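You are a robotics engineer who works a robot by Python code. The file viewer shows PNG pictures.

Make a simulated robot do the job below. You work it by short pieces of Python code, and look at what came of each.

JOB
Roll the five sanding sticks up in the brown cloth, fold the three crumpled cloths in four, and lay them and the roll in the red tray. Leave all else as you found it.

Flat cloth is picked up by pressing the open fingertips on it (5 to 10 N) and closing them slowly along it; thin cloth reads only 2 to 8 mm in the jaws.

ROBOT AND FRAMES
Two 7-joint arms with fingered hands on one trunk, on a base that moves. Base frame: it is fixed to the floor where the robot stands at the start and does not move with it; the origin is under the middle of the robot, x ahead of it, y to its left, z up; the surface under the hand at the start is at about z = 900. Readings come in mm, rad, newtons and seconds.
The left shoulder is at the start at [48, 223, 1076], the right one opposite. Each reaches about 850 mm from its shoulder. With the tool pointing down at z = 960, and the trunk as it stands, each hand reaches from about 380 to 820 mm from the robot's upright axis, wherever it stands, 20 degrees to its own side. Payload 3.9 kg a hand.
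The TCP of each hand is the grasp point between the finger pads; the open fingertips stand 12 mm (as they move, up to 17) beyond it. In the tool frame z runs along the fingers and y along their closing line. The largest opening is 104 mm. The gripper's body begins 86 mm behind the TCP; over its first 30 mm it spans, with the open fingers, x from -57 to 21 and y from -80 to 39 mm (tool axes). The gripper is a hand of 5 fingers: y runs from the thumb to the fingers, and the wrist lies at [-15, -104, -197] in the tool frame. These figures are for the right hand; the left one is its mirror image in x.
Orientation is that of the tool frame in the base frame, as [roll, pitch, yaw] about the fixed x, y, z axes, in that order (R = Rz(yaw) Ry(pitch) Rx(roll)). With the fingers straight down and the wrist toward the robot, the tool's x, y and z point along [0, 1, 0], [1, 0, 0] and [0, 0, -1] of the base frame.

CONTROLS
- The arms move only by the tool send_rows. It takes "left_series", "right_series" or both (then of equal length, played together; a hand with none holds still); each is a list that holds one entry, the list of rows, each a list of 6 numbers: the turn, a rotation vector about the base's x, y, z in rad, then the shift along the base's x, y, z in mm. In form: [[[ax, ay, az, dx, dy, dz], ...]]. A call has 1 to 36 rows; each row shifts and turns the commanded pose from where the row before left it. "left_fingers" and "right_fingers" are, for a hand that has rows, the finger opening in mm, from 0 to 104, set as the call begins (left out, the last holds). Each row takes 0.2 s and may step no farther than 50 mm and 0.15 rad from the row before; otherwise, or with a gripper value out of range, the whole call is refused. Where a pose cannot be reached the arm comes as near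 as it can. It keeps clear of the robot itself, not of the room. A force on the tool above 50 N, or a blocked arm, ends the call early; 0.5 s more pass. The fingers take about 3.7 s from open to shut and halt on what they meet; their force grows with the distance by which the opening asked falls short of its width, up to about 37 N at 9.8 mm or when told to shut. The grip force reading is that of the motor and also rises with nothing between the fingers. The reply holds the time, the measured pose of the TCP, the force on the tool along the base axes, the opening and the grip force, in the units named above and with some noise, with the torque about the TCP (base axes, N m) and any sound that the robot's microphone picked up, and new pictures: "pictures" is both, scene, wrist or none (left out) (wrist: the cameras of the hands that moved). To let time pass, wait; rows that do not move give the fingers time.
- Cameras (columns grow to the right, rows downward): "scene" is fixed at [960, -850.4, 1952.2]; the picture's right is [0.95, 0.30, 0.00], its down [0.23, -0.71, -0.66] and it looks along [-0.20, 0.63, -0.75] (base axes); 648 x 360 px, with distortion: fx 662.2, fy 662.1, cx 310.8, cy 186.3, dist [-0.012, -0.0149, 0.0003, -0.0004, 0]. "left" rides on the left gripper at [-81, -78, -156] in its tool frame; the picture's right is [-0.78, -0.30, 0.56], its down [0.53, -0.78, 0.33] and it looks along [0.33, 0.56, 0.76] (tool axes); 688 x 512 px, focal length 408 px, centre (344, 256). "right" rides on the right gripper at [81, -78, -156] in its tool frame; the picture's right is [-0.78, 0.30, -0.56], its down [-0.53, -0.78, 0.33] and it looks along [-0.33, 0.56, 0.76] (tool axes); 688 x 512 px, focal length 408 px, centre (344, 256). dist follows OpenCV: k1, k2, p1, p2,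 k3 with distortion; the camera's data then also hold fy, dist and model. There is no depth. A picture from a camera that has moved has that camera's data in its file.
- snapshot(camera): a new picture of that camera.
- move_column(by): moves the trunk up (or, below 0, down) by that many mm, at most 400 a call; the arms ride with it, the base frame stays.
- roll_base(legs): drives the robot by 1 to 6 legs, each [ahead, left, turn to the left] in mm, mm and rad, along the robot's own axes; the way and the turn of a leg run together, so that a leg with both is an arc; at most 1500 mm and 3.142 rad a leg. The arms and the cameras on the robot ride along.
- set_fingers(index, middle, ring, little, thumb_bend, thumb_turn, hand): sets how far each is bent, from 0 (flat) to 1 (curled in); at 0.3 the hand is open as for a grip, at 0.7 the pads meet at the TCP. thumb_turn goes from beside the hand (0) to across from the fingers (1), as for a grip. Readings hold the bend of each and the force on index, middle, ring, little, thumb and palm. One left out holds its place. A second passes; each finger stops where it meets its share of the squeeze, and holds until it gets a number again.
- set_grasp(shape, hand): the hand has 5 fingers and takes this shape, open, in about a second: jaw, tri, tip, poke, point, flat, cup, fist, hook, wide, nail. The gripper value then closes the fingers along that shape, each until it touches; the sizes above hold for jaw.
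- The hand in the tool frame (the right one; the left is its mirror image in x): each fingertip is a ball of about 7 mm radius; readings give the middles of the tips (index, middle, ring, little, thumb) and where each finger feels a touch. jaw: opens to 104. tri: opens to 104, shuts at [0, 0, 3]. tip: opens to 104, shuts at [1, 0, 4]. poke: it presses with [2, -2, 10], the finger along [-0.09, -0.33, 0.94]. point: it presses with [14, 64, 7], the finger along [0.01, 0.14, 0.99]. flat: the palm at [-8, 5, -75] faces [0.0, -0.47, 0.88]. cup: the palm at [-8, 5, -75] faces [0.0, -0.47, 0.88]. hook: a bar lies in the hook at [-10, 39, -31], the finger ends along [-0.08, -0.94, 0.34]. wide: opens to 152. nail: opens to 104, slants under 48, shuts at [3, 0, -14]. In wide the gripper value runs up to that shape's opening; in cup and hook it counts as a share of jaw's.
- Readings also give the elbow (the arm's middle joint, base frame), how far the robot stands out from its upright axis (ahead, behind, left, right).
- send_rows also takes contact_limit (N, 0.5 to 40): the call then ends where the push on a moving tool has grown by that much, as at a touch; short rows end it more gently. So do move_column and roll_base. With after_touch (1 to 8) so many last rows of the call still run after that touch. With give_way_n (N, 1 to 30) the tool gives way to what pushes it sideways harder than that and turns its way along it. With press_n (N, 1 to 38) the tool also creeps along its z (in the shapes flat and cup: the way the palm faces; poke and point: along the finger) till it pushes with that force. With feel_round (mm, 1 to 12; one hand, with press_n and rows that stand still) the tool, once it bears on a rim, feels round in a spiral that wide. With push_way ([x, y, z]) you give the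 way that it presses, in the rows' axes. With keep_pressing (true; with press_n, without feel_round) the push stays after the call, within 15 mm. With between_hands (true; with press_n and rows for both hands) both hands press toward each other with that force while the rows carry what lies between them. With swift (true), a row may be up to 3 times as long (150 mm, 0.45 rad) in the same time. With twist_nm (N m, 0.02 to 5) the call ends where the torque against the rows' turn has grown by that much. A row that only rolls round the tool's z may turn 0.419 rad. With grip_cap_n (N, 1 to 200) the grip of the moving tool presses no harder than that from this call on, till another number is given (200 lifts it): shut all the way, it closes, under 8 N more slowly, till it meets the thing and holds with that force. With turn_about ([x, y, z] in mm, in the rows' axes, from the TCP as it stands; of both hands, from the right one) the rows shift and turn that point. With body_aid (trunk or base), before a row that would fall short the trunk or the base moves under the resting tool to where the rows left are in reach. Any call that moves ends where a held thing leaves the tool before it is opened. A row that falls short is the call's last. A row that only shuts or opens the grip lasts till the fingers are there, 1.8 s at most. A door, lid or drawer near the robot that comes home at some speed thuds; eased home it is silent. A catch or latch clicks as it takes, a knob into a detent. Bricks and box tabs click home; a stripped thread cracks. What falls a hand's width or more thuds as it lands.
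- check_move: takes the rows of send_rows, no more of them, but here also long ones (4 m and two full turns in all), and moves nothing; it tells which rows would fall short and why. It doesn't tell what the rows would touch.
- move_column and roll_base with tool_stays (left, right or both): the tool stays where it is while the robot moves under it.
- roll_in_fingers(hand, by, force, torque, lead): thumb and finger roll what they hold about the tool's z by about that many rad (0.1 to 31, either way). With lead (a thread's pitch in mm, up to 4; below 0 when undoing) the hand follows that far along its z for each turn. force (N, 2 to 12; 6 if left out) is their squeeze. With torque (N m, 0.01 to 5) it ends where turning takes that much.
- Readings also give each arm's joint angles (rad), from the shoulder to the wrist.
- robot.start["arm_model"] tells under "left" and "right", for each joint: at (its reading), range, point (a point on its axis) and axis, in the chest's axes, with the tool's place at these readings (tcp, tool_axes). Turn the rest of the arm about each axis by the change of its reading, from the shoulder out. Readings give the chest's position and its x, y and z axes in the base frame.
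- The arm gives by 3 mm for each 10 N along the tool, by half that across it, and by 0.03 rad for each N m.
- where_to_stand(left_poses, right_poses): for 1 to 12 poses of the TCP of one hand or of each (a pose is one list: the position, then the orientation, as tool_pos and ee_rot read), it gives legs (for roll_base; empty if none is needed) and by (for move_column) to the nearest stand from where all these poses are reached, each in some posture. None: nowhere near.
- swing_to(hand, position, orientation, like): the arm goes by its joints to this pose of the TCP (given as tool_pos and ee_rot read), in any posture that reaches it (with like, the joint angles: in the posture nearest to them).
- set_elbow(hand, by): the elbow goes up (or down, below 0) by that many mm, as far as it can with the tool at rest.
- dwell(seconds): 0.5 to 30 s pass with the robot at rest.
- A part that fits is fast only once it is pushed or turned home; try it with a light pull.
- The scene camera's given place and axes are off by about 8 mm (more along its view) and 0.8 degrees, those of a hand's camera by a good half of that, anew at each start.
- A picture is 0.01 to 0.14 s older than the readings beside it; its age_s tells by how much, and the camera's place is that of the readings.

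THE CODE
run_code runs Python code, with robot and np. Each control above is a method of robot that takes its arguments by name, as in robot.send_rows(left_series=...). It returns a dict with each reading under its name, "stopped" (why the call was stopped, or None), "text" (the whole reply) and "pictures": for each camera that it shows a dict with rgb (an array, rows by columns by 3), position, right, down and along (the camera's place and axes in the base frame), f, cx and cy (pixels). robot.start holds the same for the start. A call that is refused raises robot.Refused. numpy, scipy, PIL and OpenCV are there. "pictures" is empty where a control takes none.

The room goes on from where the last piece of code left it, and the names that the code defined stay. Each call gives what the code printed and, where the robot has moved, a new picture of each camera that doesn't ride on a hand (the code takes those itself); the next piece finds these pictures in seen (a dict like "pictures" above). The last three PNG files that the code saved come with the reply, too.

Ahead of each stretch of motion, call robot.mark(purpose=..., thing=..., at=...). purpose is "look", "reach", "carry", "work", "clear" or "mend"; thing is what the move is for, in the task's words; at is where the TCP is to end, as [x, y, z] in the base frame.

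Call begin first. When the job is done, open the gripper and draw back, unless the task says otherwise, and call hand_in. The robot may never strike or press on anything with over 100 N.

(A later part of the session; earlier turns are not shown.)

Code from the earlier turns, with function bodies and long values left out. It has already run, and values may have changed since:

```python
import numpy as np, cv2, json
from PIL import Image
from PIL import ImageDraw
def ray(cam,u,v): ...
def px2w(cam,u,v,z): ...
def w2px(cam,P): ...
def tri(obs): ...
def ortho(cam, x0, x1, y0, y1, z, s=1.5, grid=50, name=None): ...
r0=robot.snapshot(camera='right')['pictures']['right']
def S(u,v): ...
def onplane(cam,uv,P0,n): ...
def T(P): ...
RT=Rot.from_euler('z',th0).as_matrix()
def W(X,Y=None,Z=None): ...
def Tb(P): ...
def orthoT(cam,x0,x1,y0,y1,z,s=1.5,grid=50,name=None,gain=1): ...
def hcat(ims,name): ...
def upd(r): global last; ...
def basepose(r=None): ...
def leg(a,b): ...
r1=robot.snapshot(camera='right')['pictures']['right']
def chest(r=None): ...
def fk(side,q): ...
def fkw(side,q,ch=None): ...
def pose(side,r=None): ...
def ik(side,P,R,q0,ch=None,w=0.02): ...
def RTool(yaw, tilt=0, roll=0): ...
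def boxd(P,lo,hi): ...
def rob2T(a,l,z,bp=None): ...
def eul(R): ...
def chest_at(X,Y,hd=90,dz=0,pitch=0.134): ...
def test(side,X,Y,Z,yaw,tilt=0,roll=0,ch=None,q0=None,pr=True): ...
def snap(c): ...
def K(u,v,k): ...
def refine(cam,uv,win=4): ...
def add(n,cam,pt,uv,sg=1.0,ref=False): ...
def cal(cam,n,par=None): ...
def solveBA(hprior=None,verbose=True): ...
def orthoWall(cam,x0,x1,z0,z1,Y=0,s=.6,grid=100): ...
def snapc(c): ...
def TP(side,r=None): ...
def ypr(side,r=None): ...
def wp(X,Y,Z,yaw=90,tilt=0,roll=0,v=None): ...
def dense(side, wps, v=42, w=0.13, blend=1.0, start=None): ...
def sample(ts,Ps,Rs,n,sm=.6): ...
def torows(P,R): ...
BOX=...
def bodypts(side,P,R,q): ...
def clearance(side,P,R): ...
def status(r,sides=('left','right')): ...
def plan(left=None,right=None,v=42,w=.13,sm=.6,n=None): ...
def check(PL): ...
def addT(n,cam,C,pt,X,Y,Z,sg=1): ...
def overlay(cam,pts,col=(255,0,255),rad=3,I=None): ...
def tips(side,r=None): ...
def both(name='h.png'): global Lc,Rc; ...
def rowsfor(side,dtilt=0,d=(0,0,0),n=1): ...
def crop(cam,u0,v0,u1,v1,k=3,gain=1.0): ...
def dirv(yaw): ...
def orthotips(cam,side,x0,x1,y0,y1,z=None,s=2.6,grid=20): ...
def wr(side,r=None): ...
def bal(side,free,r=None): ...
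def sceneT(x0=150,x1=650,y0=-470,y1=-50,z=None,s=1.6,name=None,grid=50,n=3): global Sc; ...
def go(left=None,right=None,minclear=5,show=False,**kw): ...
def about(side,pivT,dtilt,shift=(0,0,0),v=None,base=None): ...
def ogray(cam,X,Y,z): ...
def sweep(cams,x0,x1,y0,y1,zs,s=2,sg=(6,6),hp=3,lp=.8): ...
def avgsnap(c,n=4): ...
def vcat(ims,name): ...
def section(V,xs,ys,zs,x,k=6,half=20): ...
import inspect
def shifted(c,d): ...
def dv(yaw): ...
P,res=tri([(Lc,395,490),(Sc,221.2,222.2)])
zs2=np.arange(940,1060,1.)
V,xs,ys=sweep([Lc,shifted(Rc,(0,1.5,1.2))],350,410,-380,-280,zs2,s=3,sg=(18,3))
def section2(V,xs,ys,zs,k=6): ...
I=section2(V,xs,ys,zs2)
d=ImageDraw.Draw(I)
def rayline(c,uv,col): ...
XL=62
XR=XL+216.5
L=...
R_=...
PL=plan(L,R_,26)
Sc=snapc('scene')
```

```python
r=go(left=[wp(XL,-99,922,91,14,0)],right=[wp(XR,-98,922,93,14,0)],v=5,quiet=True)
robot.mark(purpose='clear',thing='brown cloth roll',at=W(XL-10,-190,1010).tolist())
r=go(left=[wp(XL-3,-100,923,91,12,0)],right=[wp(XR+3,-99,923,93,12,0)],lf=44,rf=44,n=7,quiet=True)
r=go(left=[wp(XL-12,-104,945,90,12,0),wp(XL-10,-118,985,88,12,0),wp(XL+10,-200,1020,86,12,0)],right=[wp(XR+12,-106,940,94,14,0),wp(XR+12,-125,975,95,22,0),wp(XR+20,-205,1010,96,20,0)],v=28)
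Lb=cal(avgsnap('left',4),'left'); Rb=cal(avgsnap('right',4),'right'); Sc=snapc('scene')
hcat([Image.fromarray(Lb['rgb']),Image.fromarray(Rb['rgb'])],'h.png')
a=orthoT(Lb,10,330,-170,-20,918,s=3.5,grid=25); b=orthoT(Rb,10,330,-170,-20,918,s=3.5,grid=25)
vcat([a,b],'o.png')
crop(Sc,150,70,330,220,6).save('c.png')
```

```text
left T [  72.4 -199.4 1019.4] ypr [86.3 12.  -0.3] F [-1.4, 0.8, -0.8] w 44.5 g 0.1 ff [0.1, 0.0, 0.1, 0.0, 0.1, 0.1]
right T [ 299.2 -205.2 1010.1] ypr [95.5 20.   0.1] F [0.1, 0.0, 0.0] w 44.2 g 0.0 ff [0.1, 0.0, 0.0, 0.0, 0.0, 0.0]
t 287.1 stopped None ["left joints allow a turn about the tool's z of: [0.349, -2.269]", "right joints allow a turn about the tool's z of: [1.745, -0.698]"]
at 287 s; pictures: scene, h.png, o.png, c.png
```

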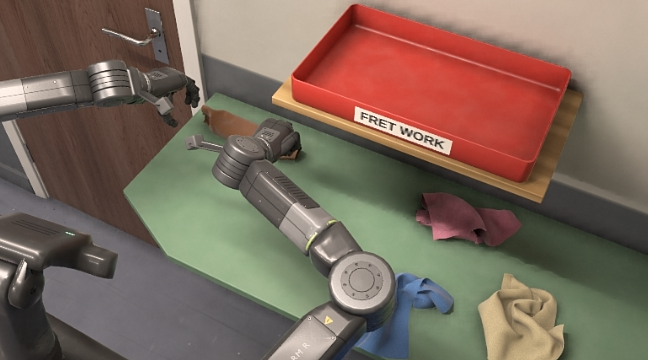

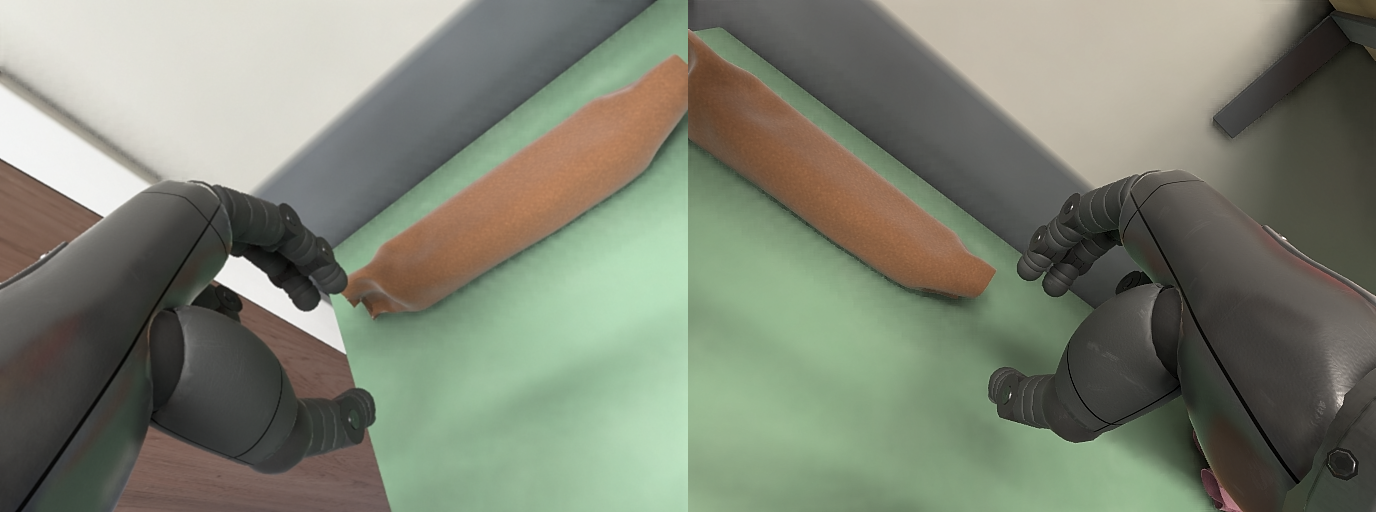

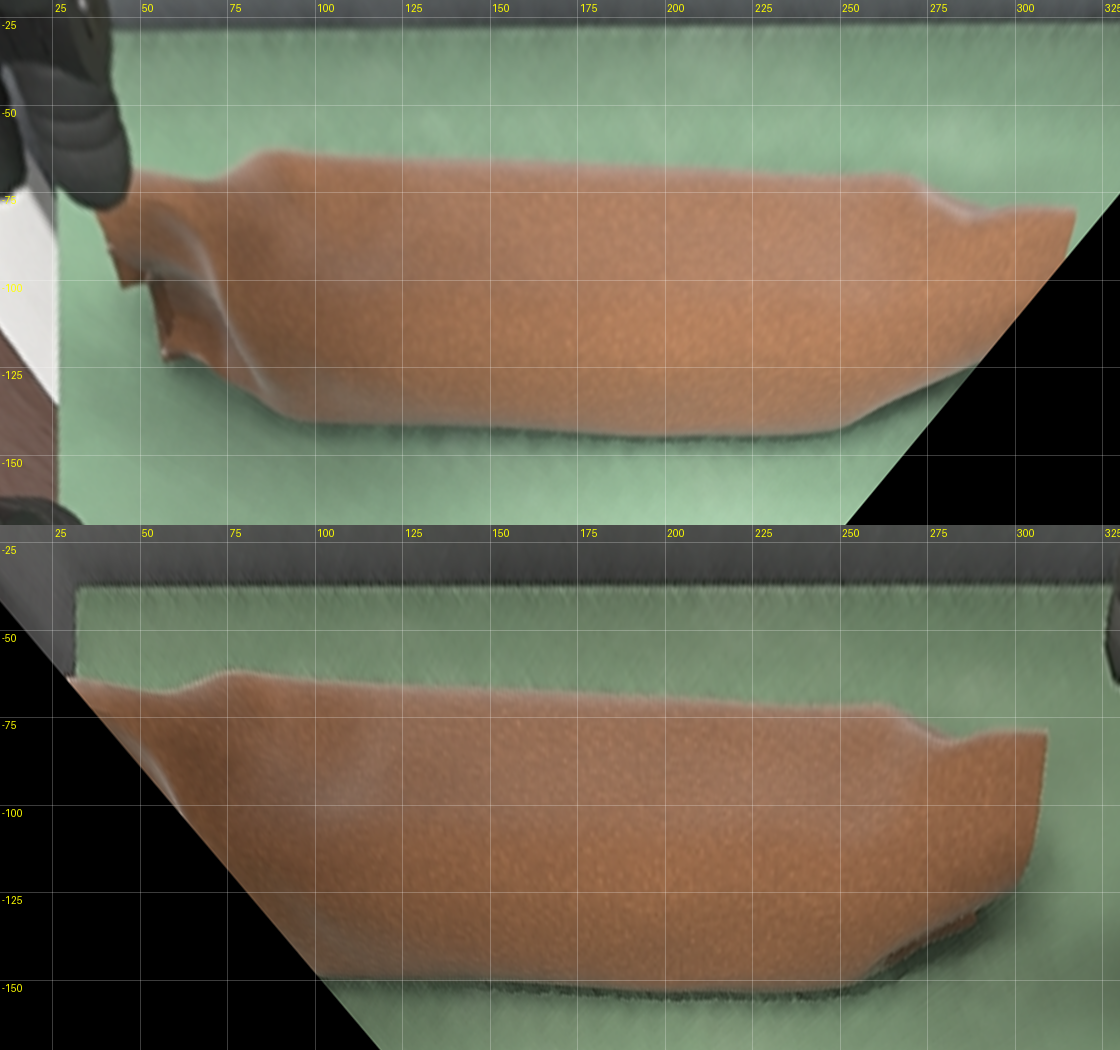

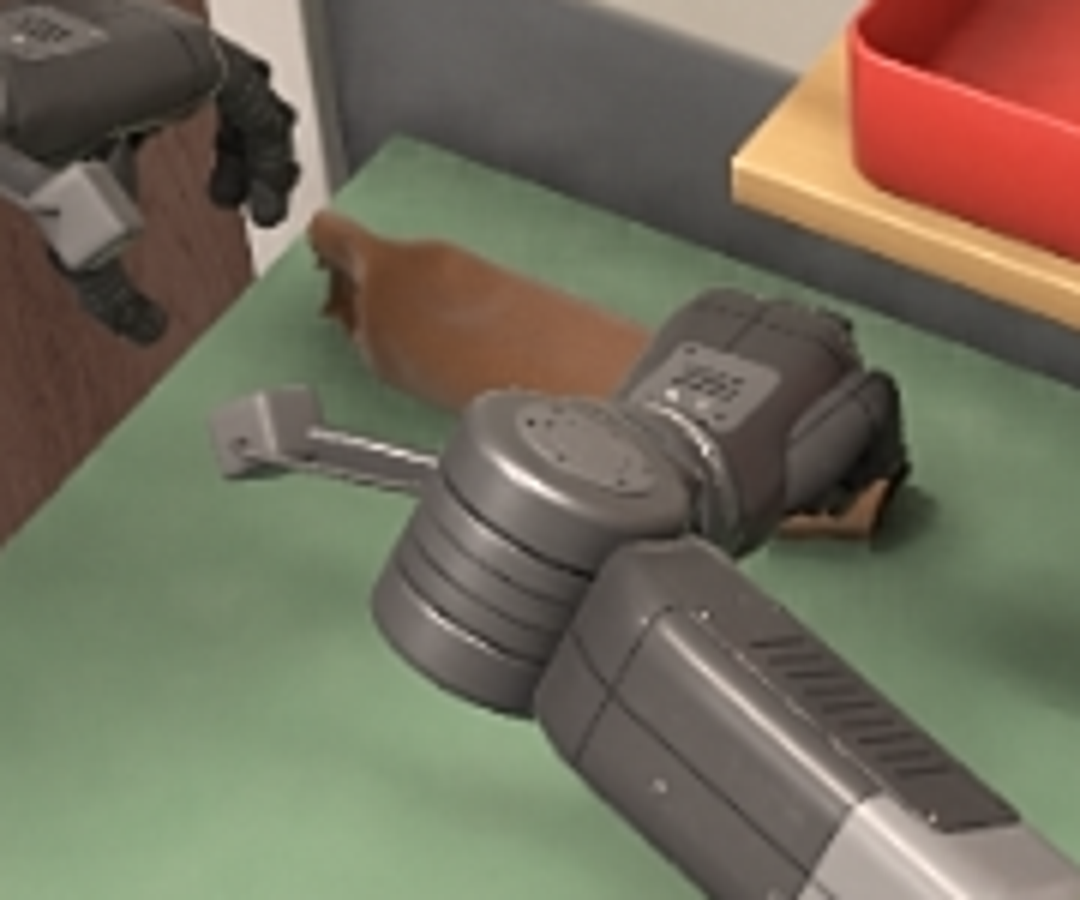

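```python
print(robot.start['text'][:1800])
S0=cal(robot.start['pictures']['scene'],'scene')
Image.fromarray(S0['rgb']).resize((1296,720),Image.BICUBIC).save('sc.png')
a=orthoT(S0,480,950,-470,0,906,s=2.4,grid=50,name='o.png')
print(basepose())
```

```text
time_s: 0.0
left_tool_pos: [5.2, 95.6, 425.7]
left_ee_rot: [-2.311, 0.297, 2.256]
left_contact_force: [0.0, 0.0, 0.0]
left_moment: [0.0, 0.0, 0.0]
left_width: 103.8
left_finger_force: 0.0
left_shape: jaw
left_bend: [0.3, 0.3, 0.3, 0.3, 0.3, 0.97]
left_finger forces: [0.0, 0.1, 0.1, 0.1, 0.0, 0.0]
left_fingertips: [[-6.2, 58.8, 3.0], [10.6, 59.1, 4.0], [29.0, 59.9, 0.3], [42.9, 57.2, -18.8], [0.7, -58.5, 2.3]]
left_joint angles: [-0.71, 0.115, -0.18, 1.66, 0.408, -0.74, 0.565]
left_elbow: [-182.0, 257.0, 846.0]
right_tool_pos: [462.2, -170.2, 1026.5]
right_ee_rot: [3.142, -0.002, 1.573]
right_contact_force: [0.0, 0.0, 0.0]
right_moment: [0.0, 0.0, 0.0]
right_width: 103.6
right_finger_force: 0.0
right_shape: jaw
right_bend: [0.3, 0.3, 0.3, 0.3, 0.3, 0.97]
right_finger forces: [0.0, 0.0, 0.0, 0.1, 0.0, 0.1]
right_fingertips: [[5.9, 58.0, 3.7], [-11.0, 59.2, 3.8], [-28.2, 59.2, -0.4], [-43.6, 56.1, -18.8], [-0.3, -58.2, 1.8]]
right_joint angles: [1.611, 0.754, -0.916, 2.112, -1.981, 1.901, -2.028]
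right_elbow: [298.0, -436.0, 1065.0]
trunk travel left (down, up): [-198.0, 193.0]
robot x, y, heading: [-4.9, -0.1, 0.003]
stands out: [540.0, 420.0, 310.0, 510.0]
chest position: [8.0, -0.6, 1081.1]
chest axes: [[0.9911, 0.0001, -0.1332], [0.0, 1.0, 0.0006], [0.1332, -0.0006, 0.9911]]
[ 298.4309944  -840.77199143    1.56349556]
at 287 s; pictures: sc.png, o.png
```

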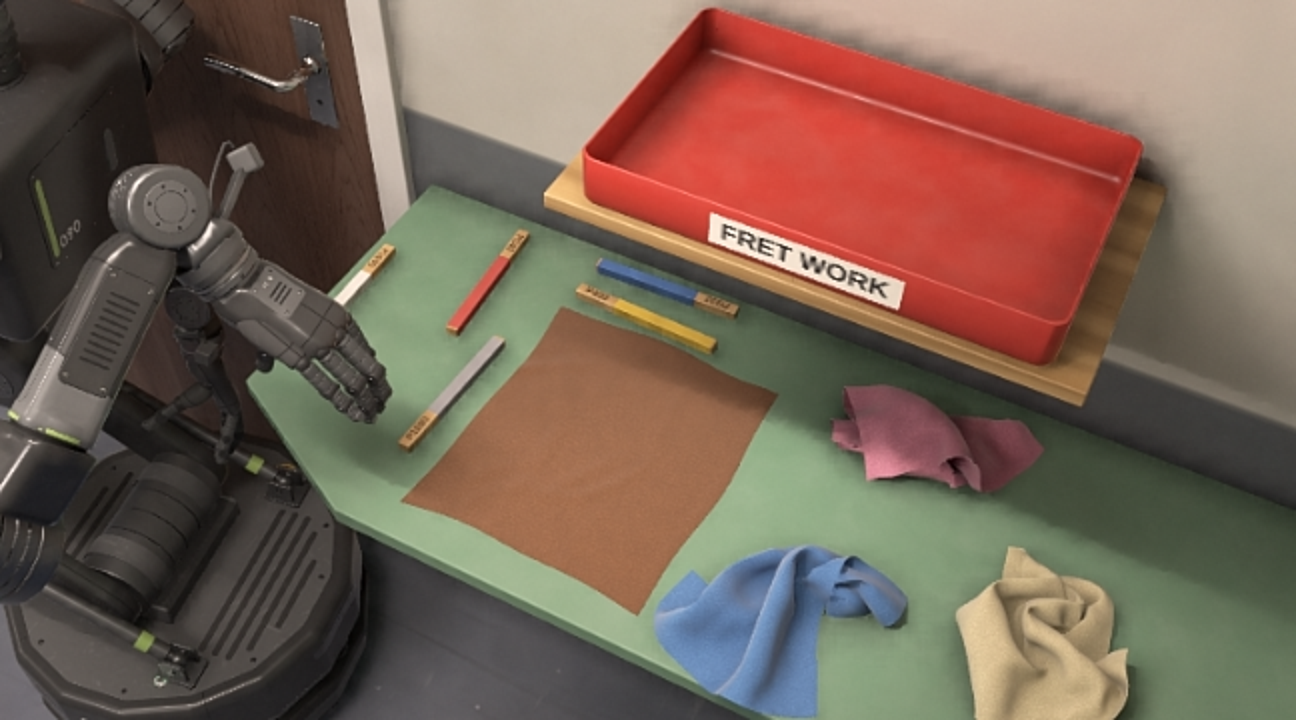

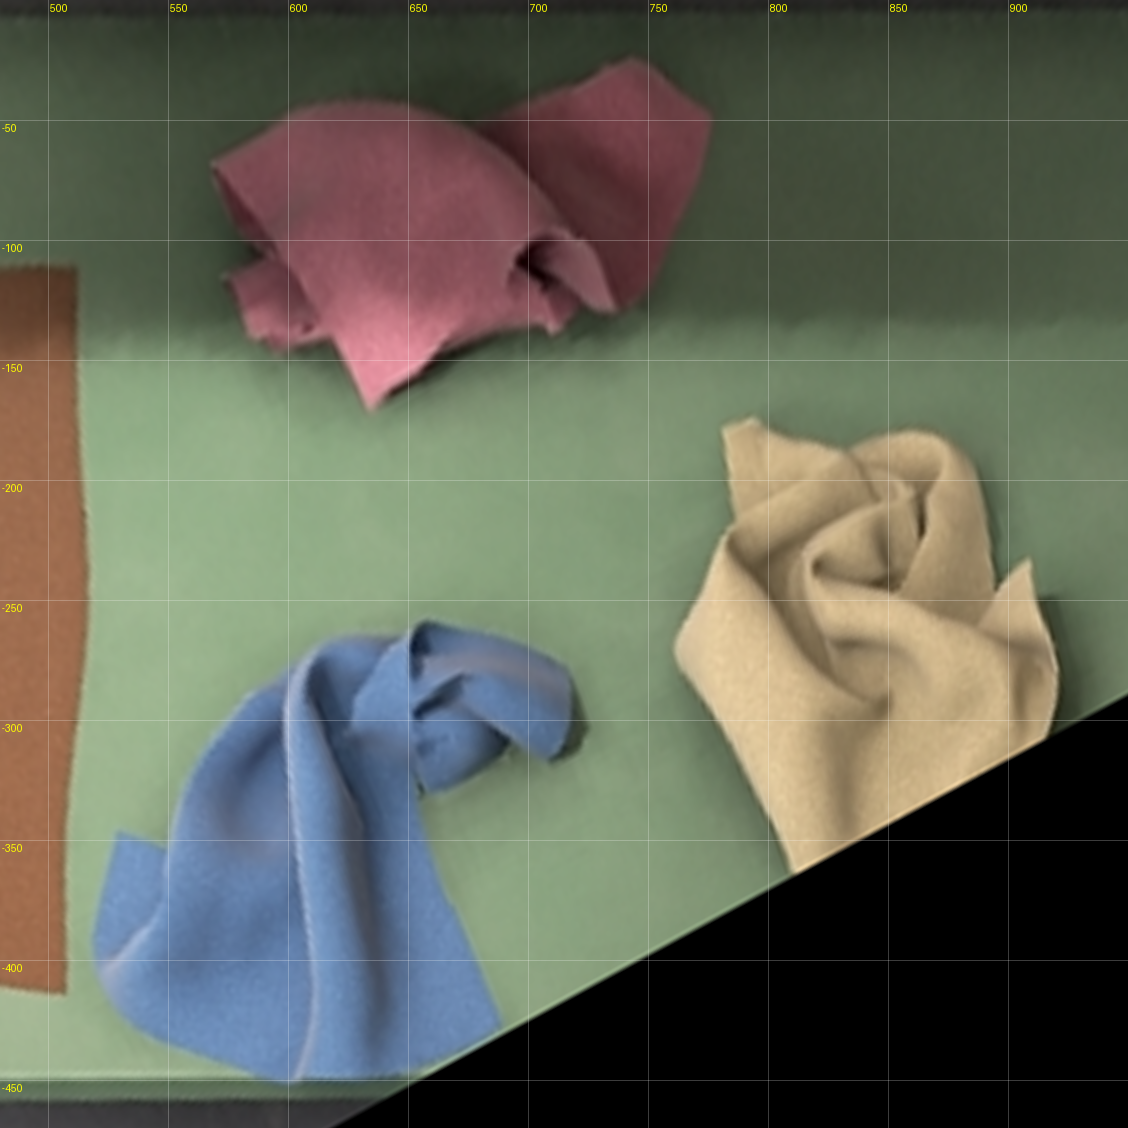

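```python
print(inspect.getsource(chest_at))
ch=chest_at(378,-875,np.radians(90),0) if 'radians' not in inspect.getsource(chest_at) else chest_at(378,-875,90,0)
for yaw in (10,20,30,45): test('left',535,-360,913,yaw,ch=ch)
for yaw in (100,108,115): test('right',675,-420,913,yaw,ch=ch)
for Y,Zz,t in ((-490,980,10),(-520,1000,10),(-190,1000,20),(-435,915,0)):
    test('left',205,Y,Zz,100,t,ch=ch); test('right',475,Y,Zz,90,t,ch=ch)
for yaw in (0,-10): 
    test('right',470,-365,913,yaw,ch=ch); test('right',210,-365,913,yaw,ch=ch)
for yaw in (180,): 
    test('left',470,-365,913,yaw,ch=ch); test('left',210,-365,913,yaw,ch=ch)
print([ (j['range']) for j in robot.start['arm_model']['left']['joints']] if 'joints' in robot.start['arm_model']['left'] else robot.start['arm_model']['left'])
print([ (j['range']) for j in robot.start['arm_model']['right']['joints']])
```

```text
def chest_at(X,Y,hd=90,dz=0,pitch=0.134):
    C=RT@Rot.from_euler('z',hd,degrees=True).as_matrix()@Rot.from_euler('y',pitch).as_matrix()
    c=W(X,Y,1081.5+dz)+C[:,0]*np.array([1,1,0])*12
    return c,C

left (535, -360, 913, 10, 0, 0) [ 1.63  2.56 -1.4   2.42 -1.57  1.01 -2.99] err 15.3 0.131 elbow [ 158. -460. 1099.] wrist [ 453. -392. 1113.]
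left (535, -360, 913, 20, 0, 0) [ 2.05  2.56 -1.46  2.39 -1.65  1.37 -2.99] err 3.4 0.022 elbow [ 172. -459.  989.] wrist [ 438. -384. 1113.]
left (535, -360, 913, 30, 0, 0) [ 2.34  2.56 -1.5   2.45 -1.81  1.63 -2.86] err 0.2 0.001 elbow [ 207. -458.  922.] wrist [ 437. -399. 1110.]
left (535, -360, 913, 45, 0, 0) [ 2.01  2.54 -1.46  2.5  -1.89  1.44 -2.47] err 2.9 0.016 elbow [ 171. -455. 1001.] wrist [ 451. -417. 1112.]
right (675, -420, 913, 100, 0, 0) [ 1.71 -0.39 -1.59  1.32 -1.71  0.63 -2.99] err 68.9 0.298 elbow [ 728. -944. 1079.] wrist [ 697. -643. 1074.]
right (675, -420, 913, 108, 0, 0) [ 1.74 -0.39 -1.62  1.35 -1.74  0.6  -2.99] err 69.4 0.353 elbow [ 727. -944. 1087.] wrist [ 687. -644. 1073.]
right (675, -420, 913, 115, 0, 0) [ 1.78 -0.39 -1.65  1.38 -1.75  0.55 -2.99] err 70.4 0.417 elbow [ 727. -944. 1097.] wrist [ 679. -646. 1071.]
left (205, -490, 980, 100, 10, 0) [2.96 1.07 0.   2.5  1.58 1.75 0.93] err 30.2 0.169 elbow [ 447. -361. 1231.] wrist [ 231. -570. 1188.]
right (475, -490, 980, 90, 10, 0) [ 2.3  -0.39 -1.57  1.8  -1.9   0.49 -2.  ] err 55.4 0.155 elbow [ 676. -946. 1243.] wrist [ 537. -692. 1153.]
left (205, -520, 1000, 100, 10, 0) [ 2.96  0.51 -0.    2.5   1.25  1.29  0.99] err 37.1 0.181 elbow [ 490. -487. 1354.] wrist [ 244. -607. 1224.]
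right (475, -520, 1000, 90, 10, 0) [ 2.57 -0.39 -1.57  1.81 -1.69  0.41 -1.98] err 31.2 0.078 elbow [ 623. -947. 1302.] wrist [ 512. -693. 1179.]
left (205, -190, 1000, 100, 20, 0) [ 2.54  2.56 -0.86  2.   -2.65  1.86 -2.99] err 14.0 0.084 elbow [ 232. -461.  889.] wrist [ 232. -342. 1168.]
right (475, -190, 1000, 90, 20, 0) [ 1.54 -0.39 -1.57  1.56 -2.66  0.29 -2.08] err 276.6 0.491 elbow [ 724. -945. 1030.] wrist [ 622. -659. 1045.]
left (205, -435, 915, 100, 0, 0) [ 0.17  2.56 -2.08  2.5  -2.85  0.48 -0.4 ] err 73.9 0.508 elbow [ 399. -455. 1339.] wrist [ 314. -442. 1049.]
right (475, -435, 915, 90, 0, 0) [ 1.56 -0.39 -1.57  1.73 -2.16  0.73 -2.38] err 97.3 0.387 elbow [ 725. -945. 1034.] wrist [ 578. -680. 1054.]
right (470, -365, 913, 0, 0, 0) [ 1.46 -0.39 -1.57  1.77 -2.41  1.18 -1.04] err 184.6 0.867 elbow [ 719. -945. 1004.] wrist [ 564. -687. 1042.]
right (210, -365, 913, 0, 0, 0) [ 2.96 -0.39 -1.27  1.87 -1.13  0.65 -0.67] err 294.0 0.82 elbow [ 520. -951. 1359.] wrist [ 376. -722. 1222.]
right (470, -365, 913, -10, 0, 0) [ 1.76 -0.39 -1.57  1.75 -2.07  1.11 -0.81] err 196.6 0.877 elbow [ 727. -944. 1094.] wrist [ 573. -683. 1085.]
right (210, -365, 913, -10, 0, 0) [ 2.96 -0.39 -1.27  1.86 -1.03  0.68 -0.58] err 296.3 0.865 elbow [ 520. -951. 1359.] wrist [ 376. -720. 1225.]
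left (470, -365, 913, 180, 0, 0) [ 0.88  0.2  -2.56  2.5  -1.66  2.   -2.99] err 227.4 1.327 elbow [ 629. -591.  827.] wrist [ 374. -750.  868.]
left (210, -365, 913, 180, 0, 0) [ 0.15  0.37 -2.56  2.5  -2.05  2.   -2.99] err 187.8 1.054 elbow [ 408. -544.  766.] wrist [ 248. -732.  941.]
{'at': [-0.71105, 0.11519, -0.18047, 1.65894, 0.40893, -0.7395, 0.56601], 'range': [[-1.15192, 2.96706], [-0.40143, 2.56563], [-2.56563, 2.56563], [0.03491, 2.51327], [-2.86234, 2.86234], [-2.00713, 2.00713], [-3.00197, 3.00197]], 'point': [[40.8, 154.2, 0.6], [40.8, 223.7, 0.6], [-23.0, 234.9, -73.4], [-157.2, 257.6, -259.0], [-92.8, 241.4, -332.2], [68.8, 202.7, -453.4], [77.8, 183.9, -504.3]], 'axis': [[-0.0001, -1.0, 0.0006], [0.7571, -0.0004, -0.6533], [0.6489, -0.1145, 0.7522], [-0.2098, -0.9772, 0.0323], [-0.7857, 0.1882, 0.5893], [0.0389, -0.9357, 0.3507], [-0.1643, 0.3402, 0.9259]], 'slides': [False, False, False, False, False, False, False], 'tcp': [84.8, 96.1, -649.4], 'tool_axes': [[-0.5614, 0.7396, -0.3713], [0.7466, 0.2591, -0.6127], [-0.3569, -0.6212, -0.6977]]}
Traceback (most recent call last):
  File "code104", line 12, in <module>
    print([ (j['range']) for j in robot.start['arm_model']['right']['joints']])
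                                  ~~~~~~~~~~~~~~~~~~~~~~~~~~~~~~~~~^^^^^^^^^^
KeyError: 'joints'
at 287 s; pictures: none, as the robot has not moved
```

```python
ch=chest_at(378,-875,90,0)
for yaw in (10,20,30,45): test('left',535,-360,913,yaw,ch=ch)
for yaw in (100,108,115): test('right',675,-420,913,yaw,ch=ch)
for Y,Zz,t in ((-490,980,10),(-520,1000,10),(-190,1000,20),(-435,915,0)):
    test('left',205,Y,Zz,100,t,ch=ch); test('right',475,Y,Zz,90,t,ch=ch)
for yaw in (0,-10): 
    test('right',470,-365,913,yaw,ch=ch); test('right',210,-365,913,yaw,ch=ch)
for yaw in (180,): 
    test('left',470,-365,913,yaw,ch=ch); test('left',210,-365,913,yaw,ch=ch)
print(robot.start['arm_model']['right']['range'])
```

```text
left (535, -360, 913, 10, 0, 0) [ 1.87  0.1  -1.7   1.47 -1.57  0.8  -2.99] err 15.2 0.176 elbow [ 140. -499. 1128.] wrist [ 429. -412. 1104.]
left (535, -360, 913, 20, 0, 0) [ 1.81  0.08 -1.62  1.38 -1.57  0.9  -2.99] err 4.4 0.049 elbow [ 146. -496. 1111.] wrist [ 432. -395. 1109.]
left (535, -360, 913, 30, 0, 0) [ 1.94  0.06 -1.79  1.39 -1.5   0.8  -2.81] err 0.0 0.0 elbow [ 155. -503. 1150.] wrist [ 437. -399. 1110.]
left (535, -360, 913, 45, 0, 0) [ 2.03  0.02 -1.88  1.45 -1.65  0.81 -2.36] err 0.0 0.0 elbow [ 168. -510. 1176.] wrist [ 450. -423. 1110.]
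right (675, -420, 913, 100, 0, 0) [ 1.84  1.37 -1.6   2.2  -1.9   1.14 -2.4 ] err 0.0 0.0 elbow [ 917. -738. 1088.] wrist [ 708. -520. 1110.]
right (675, -420, 913, 108, 0, 0) [ 1.83  1.39 -1.59  2.16 -1.8   1.07 -2.61] err 0.0 0.0 elbow [ 919. -744. 1087.] wrist [ 721. -515. 1110.]
right (675, -420, 913, 115, 0, 0) [ 1.81  1.39 -1.57  2.12 -1.71  1.03 -2.8 ] err 0.0 0.0 elbow [ 919. -746. 1085.] wrist [ 733. -508. 1110.]
left (205, -490, 980, 100, 10, 0) [ 2.56  0.8  -2.05  2.5  -1.86  1.41 -1.29] err 8.3 0.045 elbow [ -68. -657. 1253.] wrist [ 219. -613. 1165.]
right (475, -490, 980, 90, 10, 0) [ 2.02  0.67 -1.5   2.5  -2.01  1.73 -1.36] err 0.0 0.0 elbow [ 787. -566. 1162.] wrist [ 490. -627. 1156.]
left (205, -520, 1000, 100, 10, 0) [ 2.71  0.77 -2.05  2.5  -1.66  1.4  -1.32] err 15.7 0.088 elbow [ -61. -682. 1280.] wrist [ 224. -630. 1194.]
right (475, -520, 1000, 90, 10, 0) [ 2.14  0.63 -1.46  2.5  -1.82  1.75 -1.31] err 6.5 0.036 elbow [ 776. -572. 1195.] wrist [ 483. -647. 1183.]
left (205, -190, 1000, 100, 20, 0) [ 2.18  0.54 -2.05  1.56 -2.17  1.03 -1.69] err 0.0 0.0 elbow [ 1.000e+00 -5.600e+02  1.202e+03] wrist [ 219. -356. 1150.]
right (475, -190, 1000, 90, 20, 0) [ 1.87  0.49 -1.58  1.52 -2.33  1.17 -1.95] err 0.0 0.0 elbow [ 738. -528. 1124.] wrist [ 490. -356. 1150.]
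left (205, -435, 915, 100, 0, 0) [ 2.31  0.8  -2.11  2.32 -1.99  1.29 -1.4 ] err 0.0 0.0 elbow [ -70. -619. 1204.] wrist [ 208. -541. 1112.]
right (475, -435, 915, 90, 0, 0) [ 1.86  0.69 -1.6   2.26 -2.08  1.55 -1.56] err 0.0 0.0 elbow [ 792. -560. 1117.] wrist [ 490. -539. 1112.]
right (470, -365, 913, 0, 0, 0) [ 1.97  0.17 -1.84  1.43 -1.52  2.   -0.4 ] err 0.0 0.0 elbow [ 637. -506. 1157.] wrist [ 366. -380. 1110.]
right (210, -365, 913, 0, 0, 0) [ 1.83 -0.39 -1.59  0.85 -1.69  2.   -0.41] err 36.4 0.201 elbow [ 457. -530. 1113.] wrist [ 177. -414. 1122.]
right (470, -365, 913, -10, 0, 0) [ 1.99  0.13 -1.89  1.34 -1.4   2.   -0.29] err 0.0 0.0 elbow [ 625. -507. 1162.] wrist [ 365. -362. 1110.]
right (210, -365, 913, -10, 0, 0) [ 1.84 -0.39 -1.61  0.81 -1.59  2.   -0.26] err 40.3 0.225 elbow [ 457. -530. 1115.] wrist [ 182. -402. 1124.]
left (470, -365, 913, 180, 0, 0) [ 1.94 -0.39 -1.87  0.79 -1.44  2.   -0.5 ] err 6.5 0.041 elbow [ 297. -534. 1139.] wrist [ 561. -388. 1113.]
left (210, -365, 913, 180, 0, 0) [ 2.31  0.19 -2.34  1.58 -1.23  1.6  -0.53] err 0.0 0.0 elbow [ 105. -548. 1250.] wrist [ 314. -380. 1110.]
[[-1.15192, 2.96706], [-0.40143, 2.56563], [-2.56563, 2.56563], [0.03491, 2.51327], [-2.86234, 2.86234], [-2.00713, 2.00713], [-3.00197, 3.00197]]
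at 287 s; pictures: none, as the robot has not moved
```

```python
robot.mark(purpose='reach',thing='blue cloth',at=W(672,-420,913).tolist())
r=upd(robot.roll_base(legs=[leg(basepose(),[378,-893,np.pi/2])])); status(r); print(basepose())
L=[wp(330,-340,1010,65,6),wp(520,-372,985,32,0)]; R_=[wp(520,-360,1015,100,10),wp(678,-412,985,106,0)]
go(left=L,right=R_,dry=True)
```

```text
left T [ 149.2 -253.5 1019.5] ypr [86.7 11.9 -0.2] F [-1.5, 0.5, -0.8] w 44.5 g 0.0 ff [0.0, 0.0, 0.1, 0.1, 0.1, 0.1]
right T [ 375.7 -258.  1009.6] ypr [96.5 19.7  0.1] F [0.2, 0.0, 0.1] w 44.2 g 0.1 ff [0.0, 0.0, 0.0, 0.1, 0.0, 0.0]
t 288.9 stopped None []
[ 385.37250162 -891.47893693    1.57249556]
left rows 12 near {} ikerr 0.0 q [ 2.07  0.1  -1.74  1.37 -1.36  0.9  -2.87]
right rows 12 near {} ikerr 0.0 q [ 1.92  1.27 -1.47  2.02 -1.68  1.25 -2.63]
hands apart (27, 'cam', 'cam', 1)
every row is in reach
left fingertips at the last pose, as now bent (base frame): [[844.0, -212.0, 981.0], [837.0, -195.0, 981.0], [798.0, -193.0, 1040.0], [793.0, -183.0, 1047.0], [786.0, -225.0, 982.0]]
right fingertips at the last pose, as now bent (base frame): [[949.0, -254.0, 981.0], [967.0, -253.0, 981.0], [987.0, -287.0, 1040.0], [999.0, -287.0, 1047.0], [964.0, -312.0, 982.0]]
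at 289 s; pictures: scene
```

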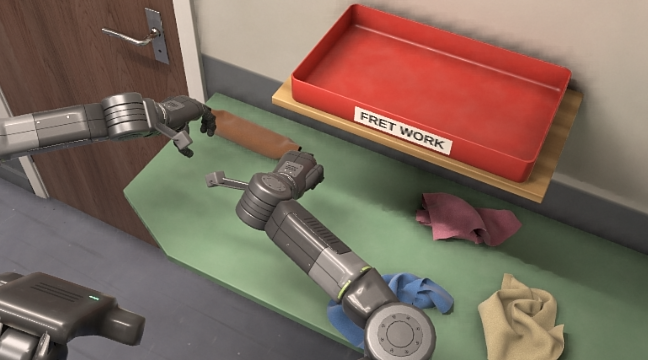

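```python
r=go(left=L,right=R_,lf=30,rf=30)
def look(x0,x1,y0,y1,z=903,s=3.5,grid=25,n=3,gain=1):
    global Lc,Rc,Sc
    Lc=cal(avgsnap('left',n),'left'); Rc=cal(avgsnap('right',n),'right'); Sc=snapc('scene')
    hcat([Image.fromarray(Lc['rgb']),Image.fromarray(Rc['rgb'])],'h.png')
    ims=[orthoT(c,x0,x1,y0,y1,z,s=s,grid=grid,gain=gain) for c in (Lc,Rc)]
    (vcat if x1-x0>1.3*(y1-y0) else hcat)(ims,'o.png')
look(490,740,-470,-240,s=3)
```

```text
left T [ 519.5 -372.   985.3] ypr [32.   0.3 -0.2] F [-1.0, -0.2, -1.3] w 29.1 g 0.0 ff [0.0, 0.0, 0.0, 0.0, 0.0, 0.1]
right T [ 675.5 -412.1  985.3] ypr [ 1.062e+02 -1.000e-01 -1.000e-01] F [0.1, 0.0, 0.0] w 29.2 g 0.1 ff [0.1, 0.0, 0.0, 0.0, 0.1, 0.0]
t 292.4 stopped None ["left joints allow a turn about the tool's z of: [0.0, -1.222]", "right joints allow a turn about the tool's z of: [5.76, -0.175]", 'the right forearm leant on something, up to 22 N']
at 292 s; pictures: scene, h.png, o.png
```

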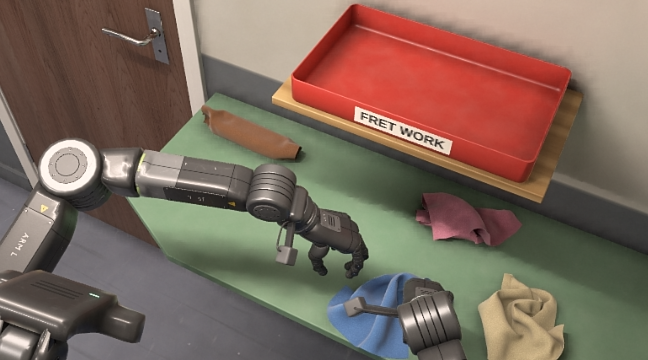

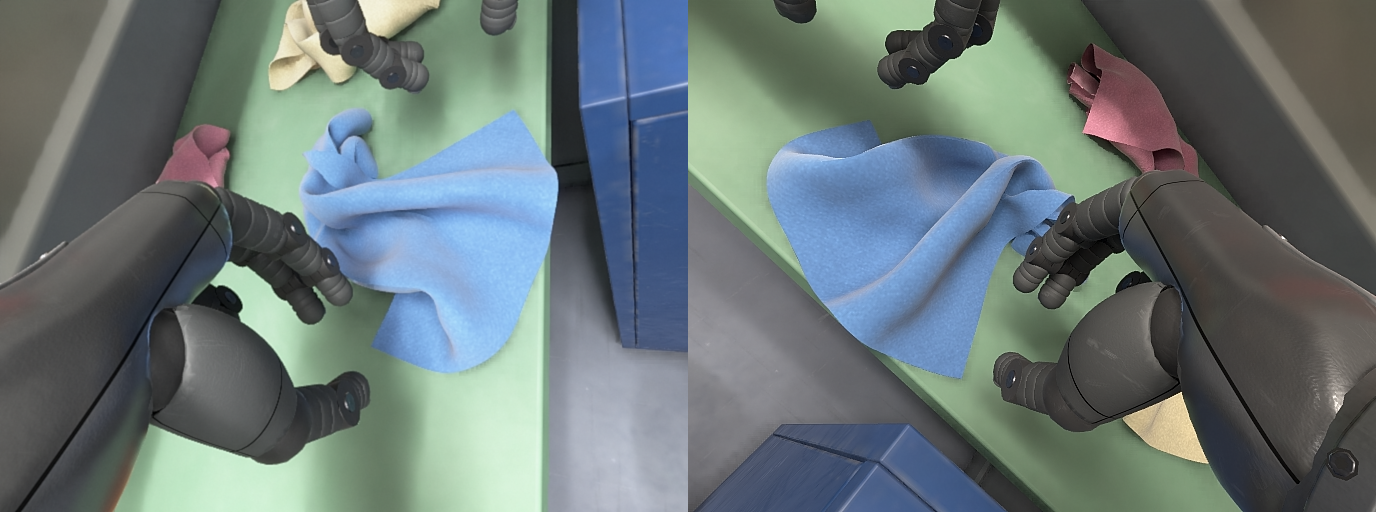

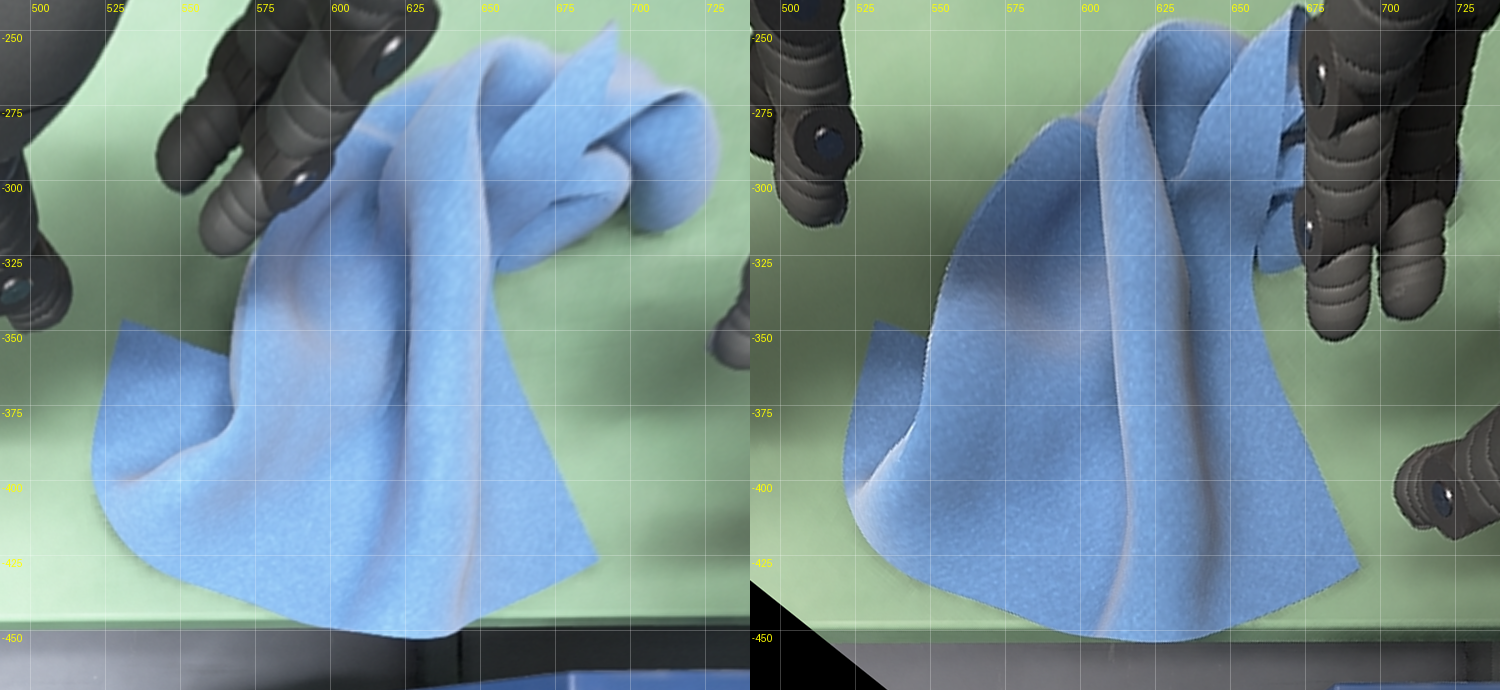

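```python
print(r['text'])
print('elbow',Tb(np.array(r['right_elbow'])))
pts=Tb(fkw('right',np.array(r['right_joint angles']))[2]); print(pts.round())
names=[k for k,v in globals().items() if isinstance(v,dict) and 'rgb' in v]; print(names)
print([k for k in robot.start['pictures']])
import os; print(sorted(os.listdir('.')))
hcat([Image.fromarray(robot.start['pictures'][k]['rgb']) for k in ('left','right')],'st.png')
```

```text
time_s: 292.4
left_tool_pos: [813.2, -213.7, 985.3]
left_ee_rot: [3.136, 0.004, 1.941]
left_contact_force: [-1.0, -0.2, -1.3]
left_moment: [0.09, -0.23, 0.02]
left_width: 29.1
left_finger_force: 0.0
left_shape: tri
left_bend: [0.58, 0.59, 0.95, 0.96, 0.58, 1.0]
left_finger forces: [0.0, 0.0, 0.0, 0.0, 0.0, 0.1]
left_fingertips: [[-9.0, 22.3, 4.3], [8.9, 22.2, 4.8], [24.3, -7.5, -55.7], [35.3, -7.6, -61.2], [0.6, -23.8, 2.8]]
left_joint angles: [2.073, 0.106, -1.744, 1.374, -1.351, 0.887, -2.866]
left_elbow: [415.0, -307.0, 1192.0]
right_tool_pos: [958.9, -282.3, 985.3]
right_ee_rot: [-3.14, 0.002, -3.047]
right_contact_force: [0.1, 0.0, 0.0]
right_moment: [0.01, 0.02, 0.03]
right_width: 29.2
right_finger_force: 0.1
right_shape: tri
right_bend: [0.58, 0.59, 0.95, 0.96, 0.59, 1.0]
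right_finger forces: [0.1, 0.0, 0.0, 0.0, 0.1, 0.0]
right_fingertips: [[7.7, 22.3, 3.8], [-9.5, 22.5, 3.8], [-25.1, -6.9, -54.9], [-36.2, -7.8, -62.0], [-0.3, -23.0, 3.0]]
right_joint angles: [1.892, 1.267, -1.428, 2.026, -1.686, 1.264, -2.63]
right_elbow: [1133.0, -641.0, 1102.0]
left joints allow a turn about the tool's z of: [0.0, -1.222]
right joints allow a turn about the tool's z of: [5.76, -0.175]
the right forearm leant on something, up to 22 N
trunk travel left (down, up): [-199.0, 193.0]
robot x, y, heading: [584.1, -698.7, 1.384]
stands out: [590.0, 410.0, 310.0, 600.0]
chest position: [582.4, -688.0, 1081.7]
chest axes: [[0.1857, 0.973, -0.137], [-0.9823, 0.1872, -0.002], [0.0237, 0.135, 0.9906]]
elbow [ 913.71933357 -731.84913026 1102.        ]
[[ 535. -841. 1077.]
 [ 604. -841. 1077.]
 [ 698. -812. 1083.]
 [ 911. -726. 1102.]
 [ 859. -647. 1131.]
 [ 718. -507. 1183.]
 [ 709. -475. 1139.]]
['v', 'sc0', 'r0', 'l0', 'r1', 'l1', 'sc1', 'r2', 'l2', 'r3', 'l3', 'cam', 'SC', 'L3', 'R3', 'R2', 'r4', 'l4', 'R4', 'L4', 'l5', 'r5', 'R5', 'r6', 'R6', 'r7', 'R7', 'L5', 'r8', 'R8', 'r9', 'l9', 'L9', 'l10', 'l11', 'L11', 'l12', 'L12', 'l13', 'L13', 'l14', 'L14', 'l15', 'L15', 'l16', 'Lc', 'Rc', 'Sc', 'l20', 'La', 'Ra', 'Lb', 'Rb', 'Rs', 'S0']
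['scene', 'right', 'left']
['.link', '.mark', '.new', '.shown', 'c.png', 'floor.png', 'h.png', 'hm.png', 'l3.png', 'left0.png', 'now.json', 'o.png', 'o1.png', 'o2.png', 'p.png', 'pics', 'printed.txt', 'r0b.png', 'r3.png', 'right0.png', 's.png', 'sc.png', 'scene0.png', 'sec.png', 'wall.png', 'z.png', 'z2.png']
at 292 s; pictures: st.png
```

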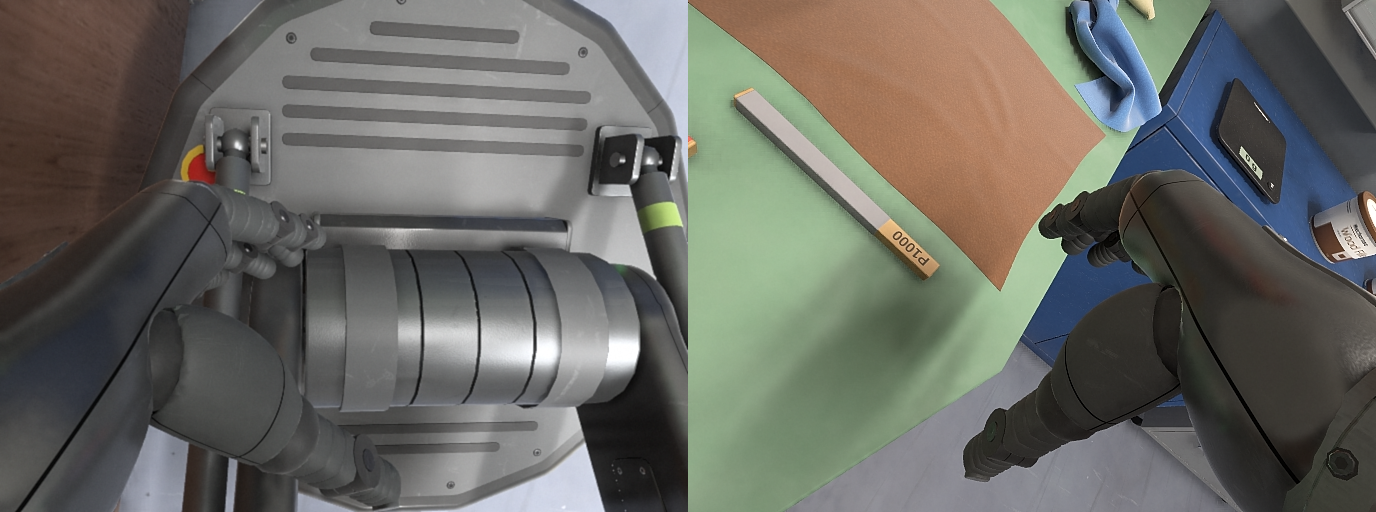

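```python
for k in ['r0','r1','r2','r3','r4','r5','r6','r7','r8','r9','l0','l1','l2','l3','l4','l5','l9','l10','l11','l12','l13','l14','l15','l16','l20']:
    c=globals()[k]; print(k,Tb(np.array(c['position'])).round(),(RT.T@np.array(c['along'])).round(2))
R0c=cal(robot.start['pictures']['right'],'right')
crop(R0c,400,0,688,320,4,1.5).save('c.png')
vcat([hcat([Image.fromarray(globals()[k]['rgb']).resize((516,384)) for k in ks]) for ks in (('r1','r2','r3'),('l1','l2','l3'))],'o.png')
```

```text
r0 [  75. -332. 1183.] [ 0.61 -0.22 -0.76]
r1 [ 167. -618. 1183.] [ 0.65  0.05 -0.76]
r2 [ -88. -413. 1183.] [ 0.32  0.56 -0.76]
r3 [ 397. -403. 1182.] [ 0.33  0.55 -0.76]
r4 [ 304. -394. 1079.] [ 0.33  0.85 -0.41]
r5 [ 259. -148. 1087.] [ 0.33  0.54 -0.77]
r6 [ 260. -153. 1070.] [ 0.34  0.55 -0.76]
r7 [ 297. -378. 1081.] [ 0.33  0.56 -0.76]
r8 [ 297. -378. 1072.] [ 0.33  0.56 -0.76]
r9 [ 557. -446. 1150.] [ 0.21  0.72 -0.66]
l0 [-268. -192.  605.] [-0.16 -0.11 -0.98]
l1 [-202. -631.  606.] [-0.1  -0.16 -0.98]
l2 [-294. -447. 1180.] [-0.33  0.68 -0.65]
l3 [ 190. -432. 1181.] [-0.31  0.69 -0.65]
l4 [ 114. -129. 1100.] [-0.55 -0.35 -0.76]
l5 [ 115. -131. 1070.] [-0.55 -0.35 -0.76]
l9 [ 449. -366. 1085.] [-0.26  0.59 -0.76]
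l10 [ 451. -365. 1082.] [-0.27  0.59 -0.76]
l11 [ 239.  -63. 1096.] [-0.54 -0.3  -0.79]
l12 [ 239.  -64. 1077.] [-0.54 -0.3  -0.79]
l13 [ 266. -235. 1080.] [-0.59 -0.2  -0.79]
l14 [ 283. -197. 1070.] [-0.57 -0.31 -0.76]
l15 [ 453. -380. 1090.] [-0.29  0.58 -0.76]
l16 [ 453. -382. 1085.] [-0.29  0.58 -0.76]
l20 [ 449. -321. 1063.] [-0.31  0.59 -0.75]
Traceback (most recent call last):
  File "code109", line 5, in <module>
    vcat([hcat([Image.fromarray(globals()[k]['rgb']).resize((516,384)) for k in ks]) for ks in (('r1','r2','r3'),('l1','l2','l3'))],'o.png')
          ~~~~^^^^^^^^^^^^^^^^^^^^^^^^^^^^^^^^^^^^^^^^^^^^^^^^^^^^^^^^^^^^^^^^^^^^^^
TypeError: hcat() missing 1 required positional argument: 'name'
at 292 s; pictures: c.png
```

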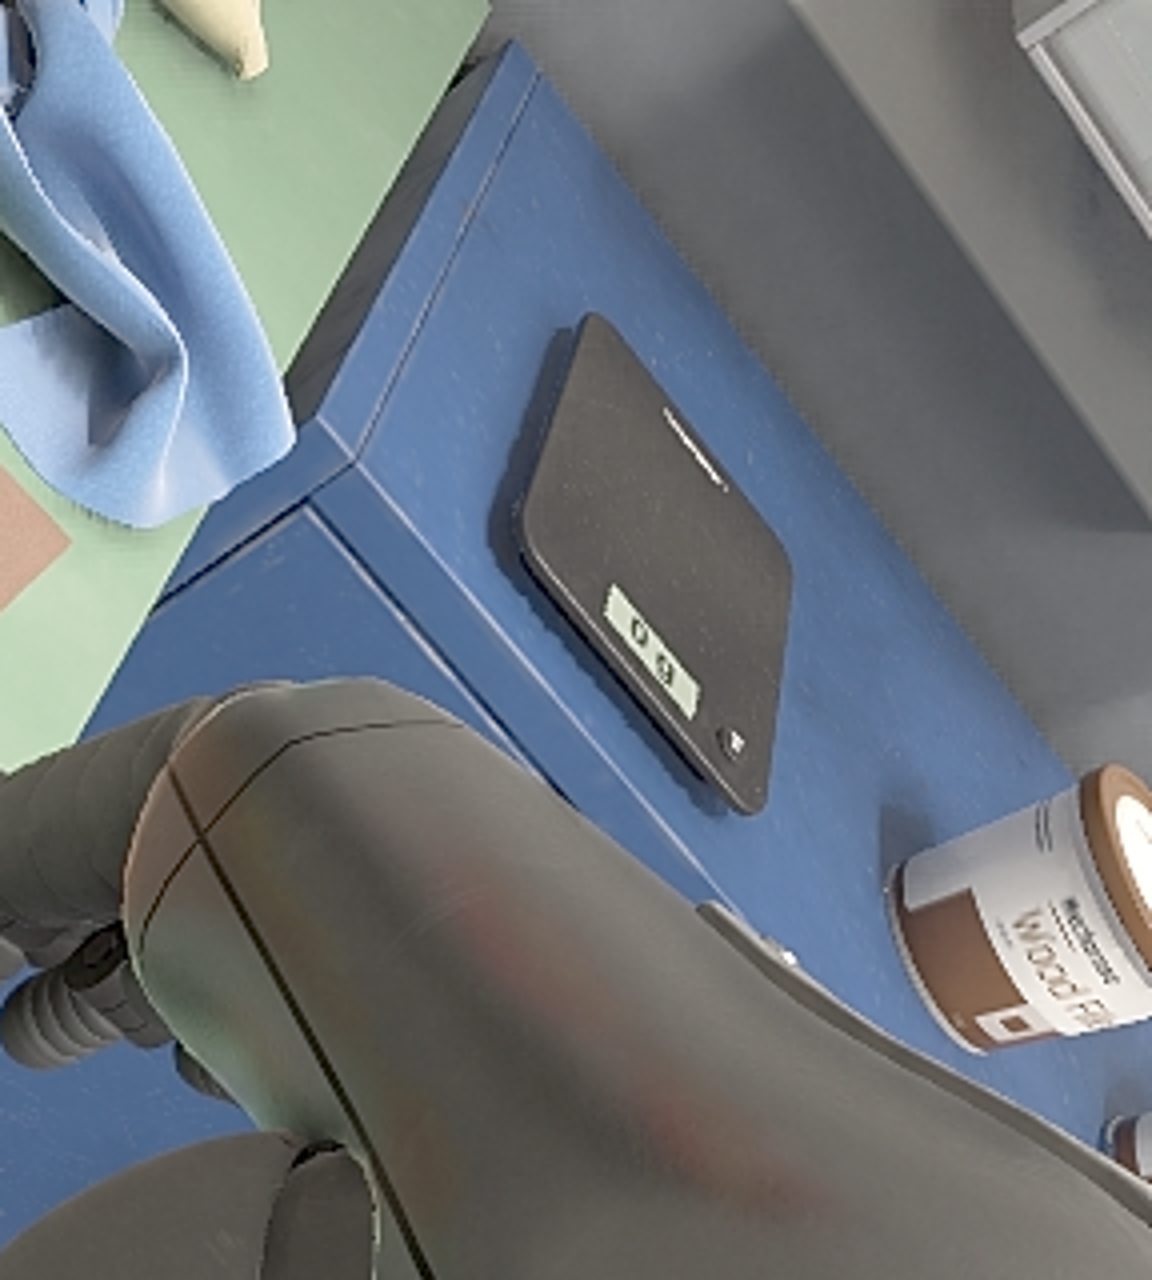

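```python
hcat([Image.fromarray(r0['rgb']),Image.fromarray(r1['rgb'])],'o.png')
crop(r1,400,0,688,320,4,1.5).save('c.png')
print([ (k,os.path.getmtime('pics/'+k)) for k in sorted(os.listdir('pics'))][:5], len(os.listdir('pics')))
```

```text
[('000_left.json', 0.0), ('000_left.png', 0.0), ('000_right.json', 0.0), ('000_right.png', 0.0), ('000_scene.json', 0.0)] 720
at 292 s; pictures: o.png, c.png
```

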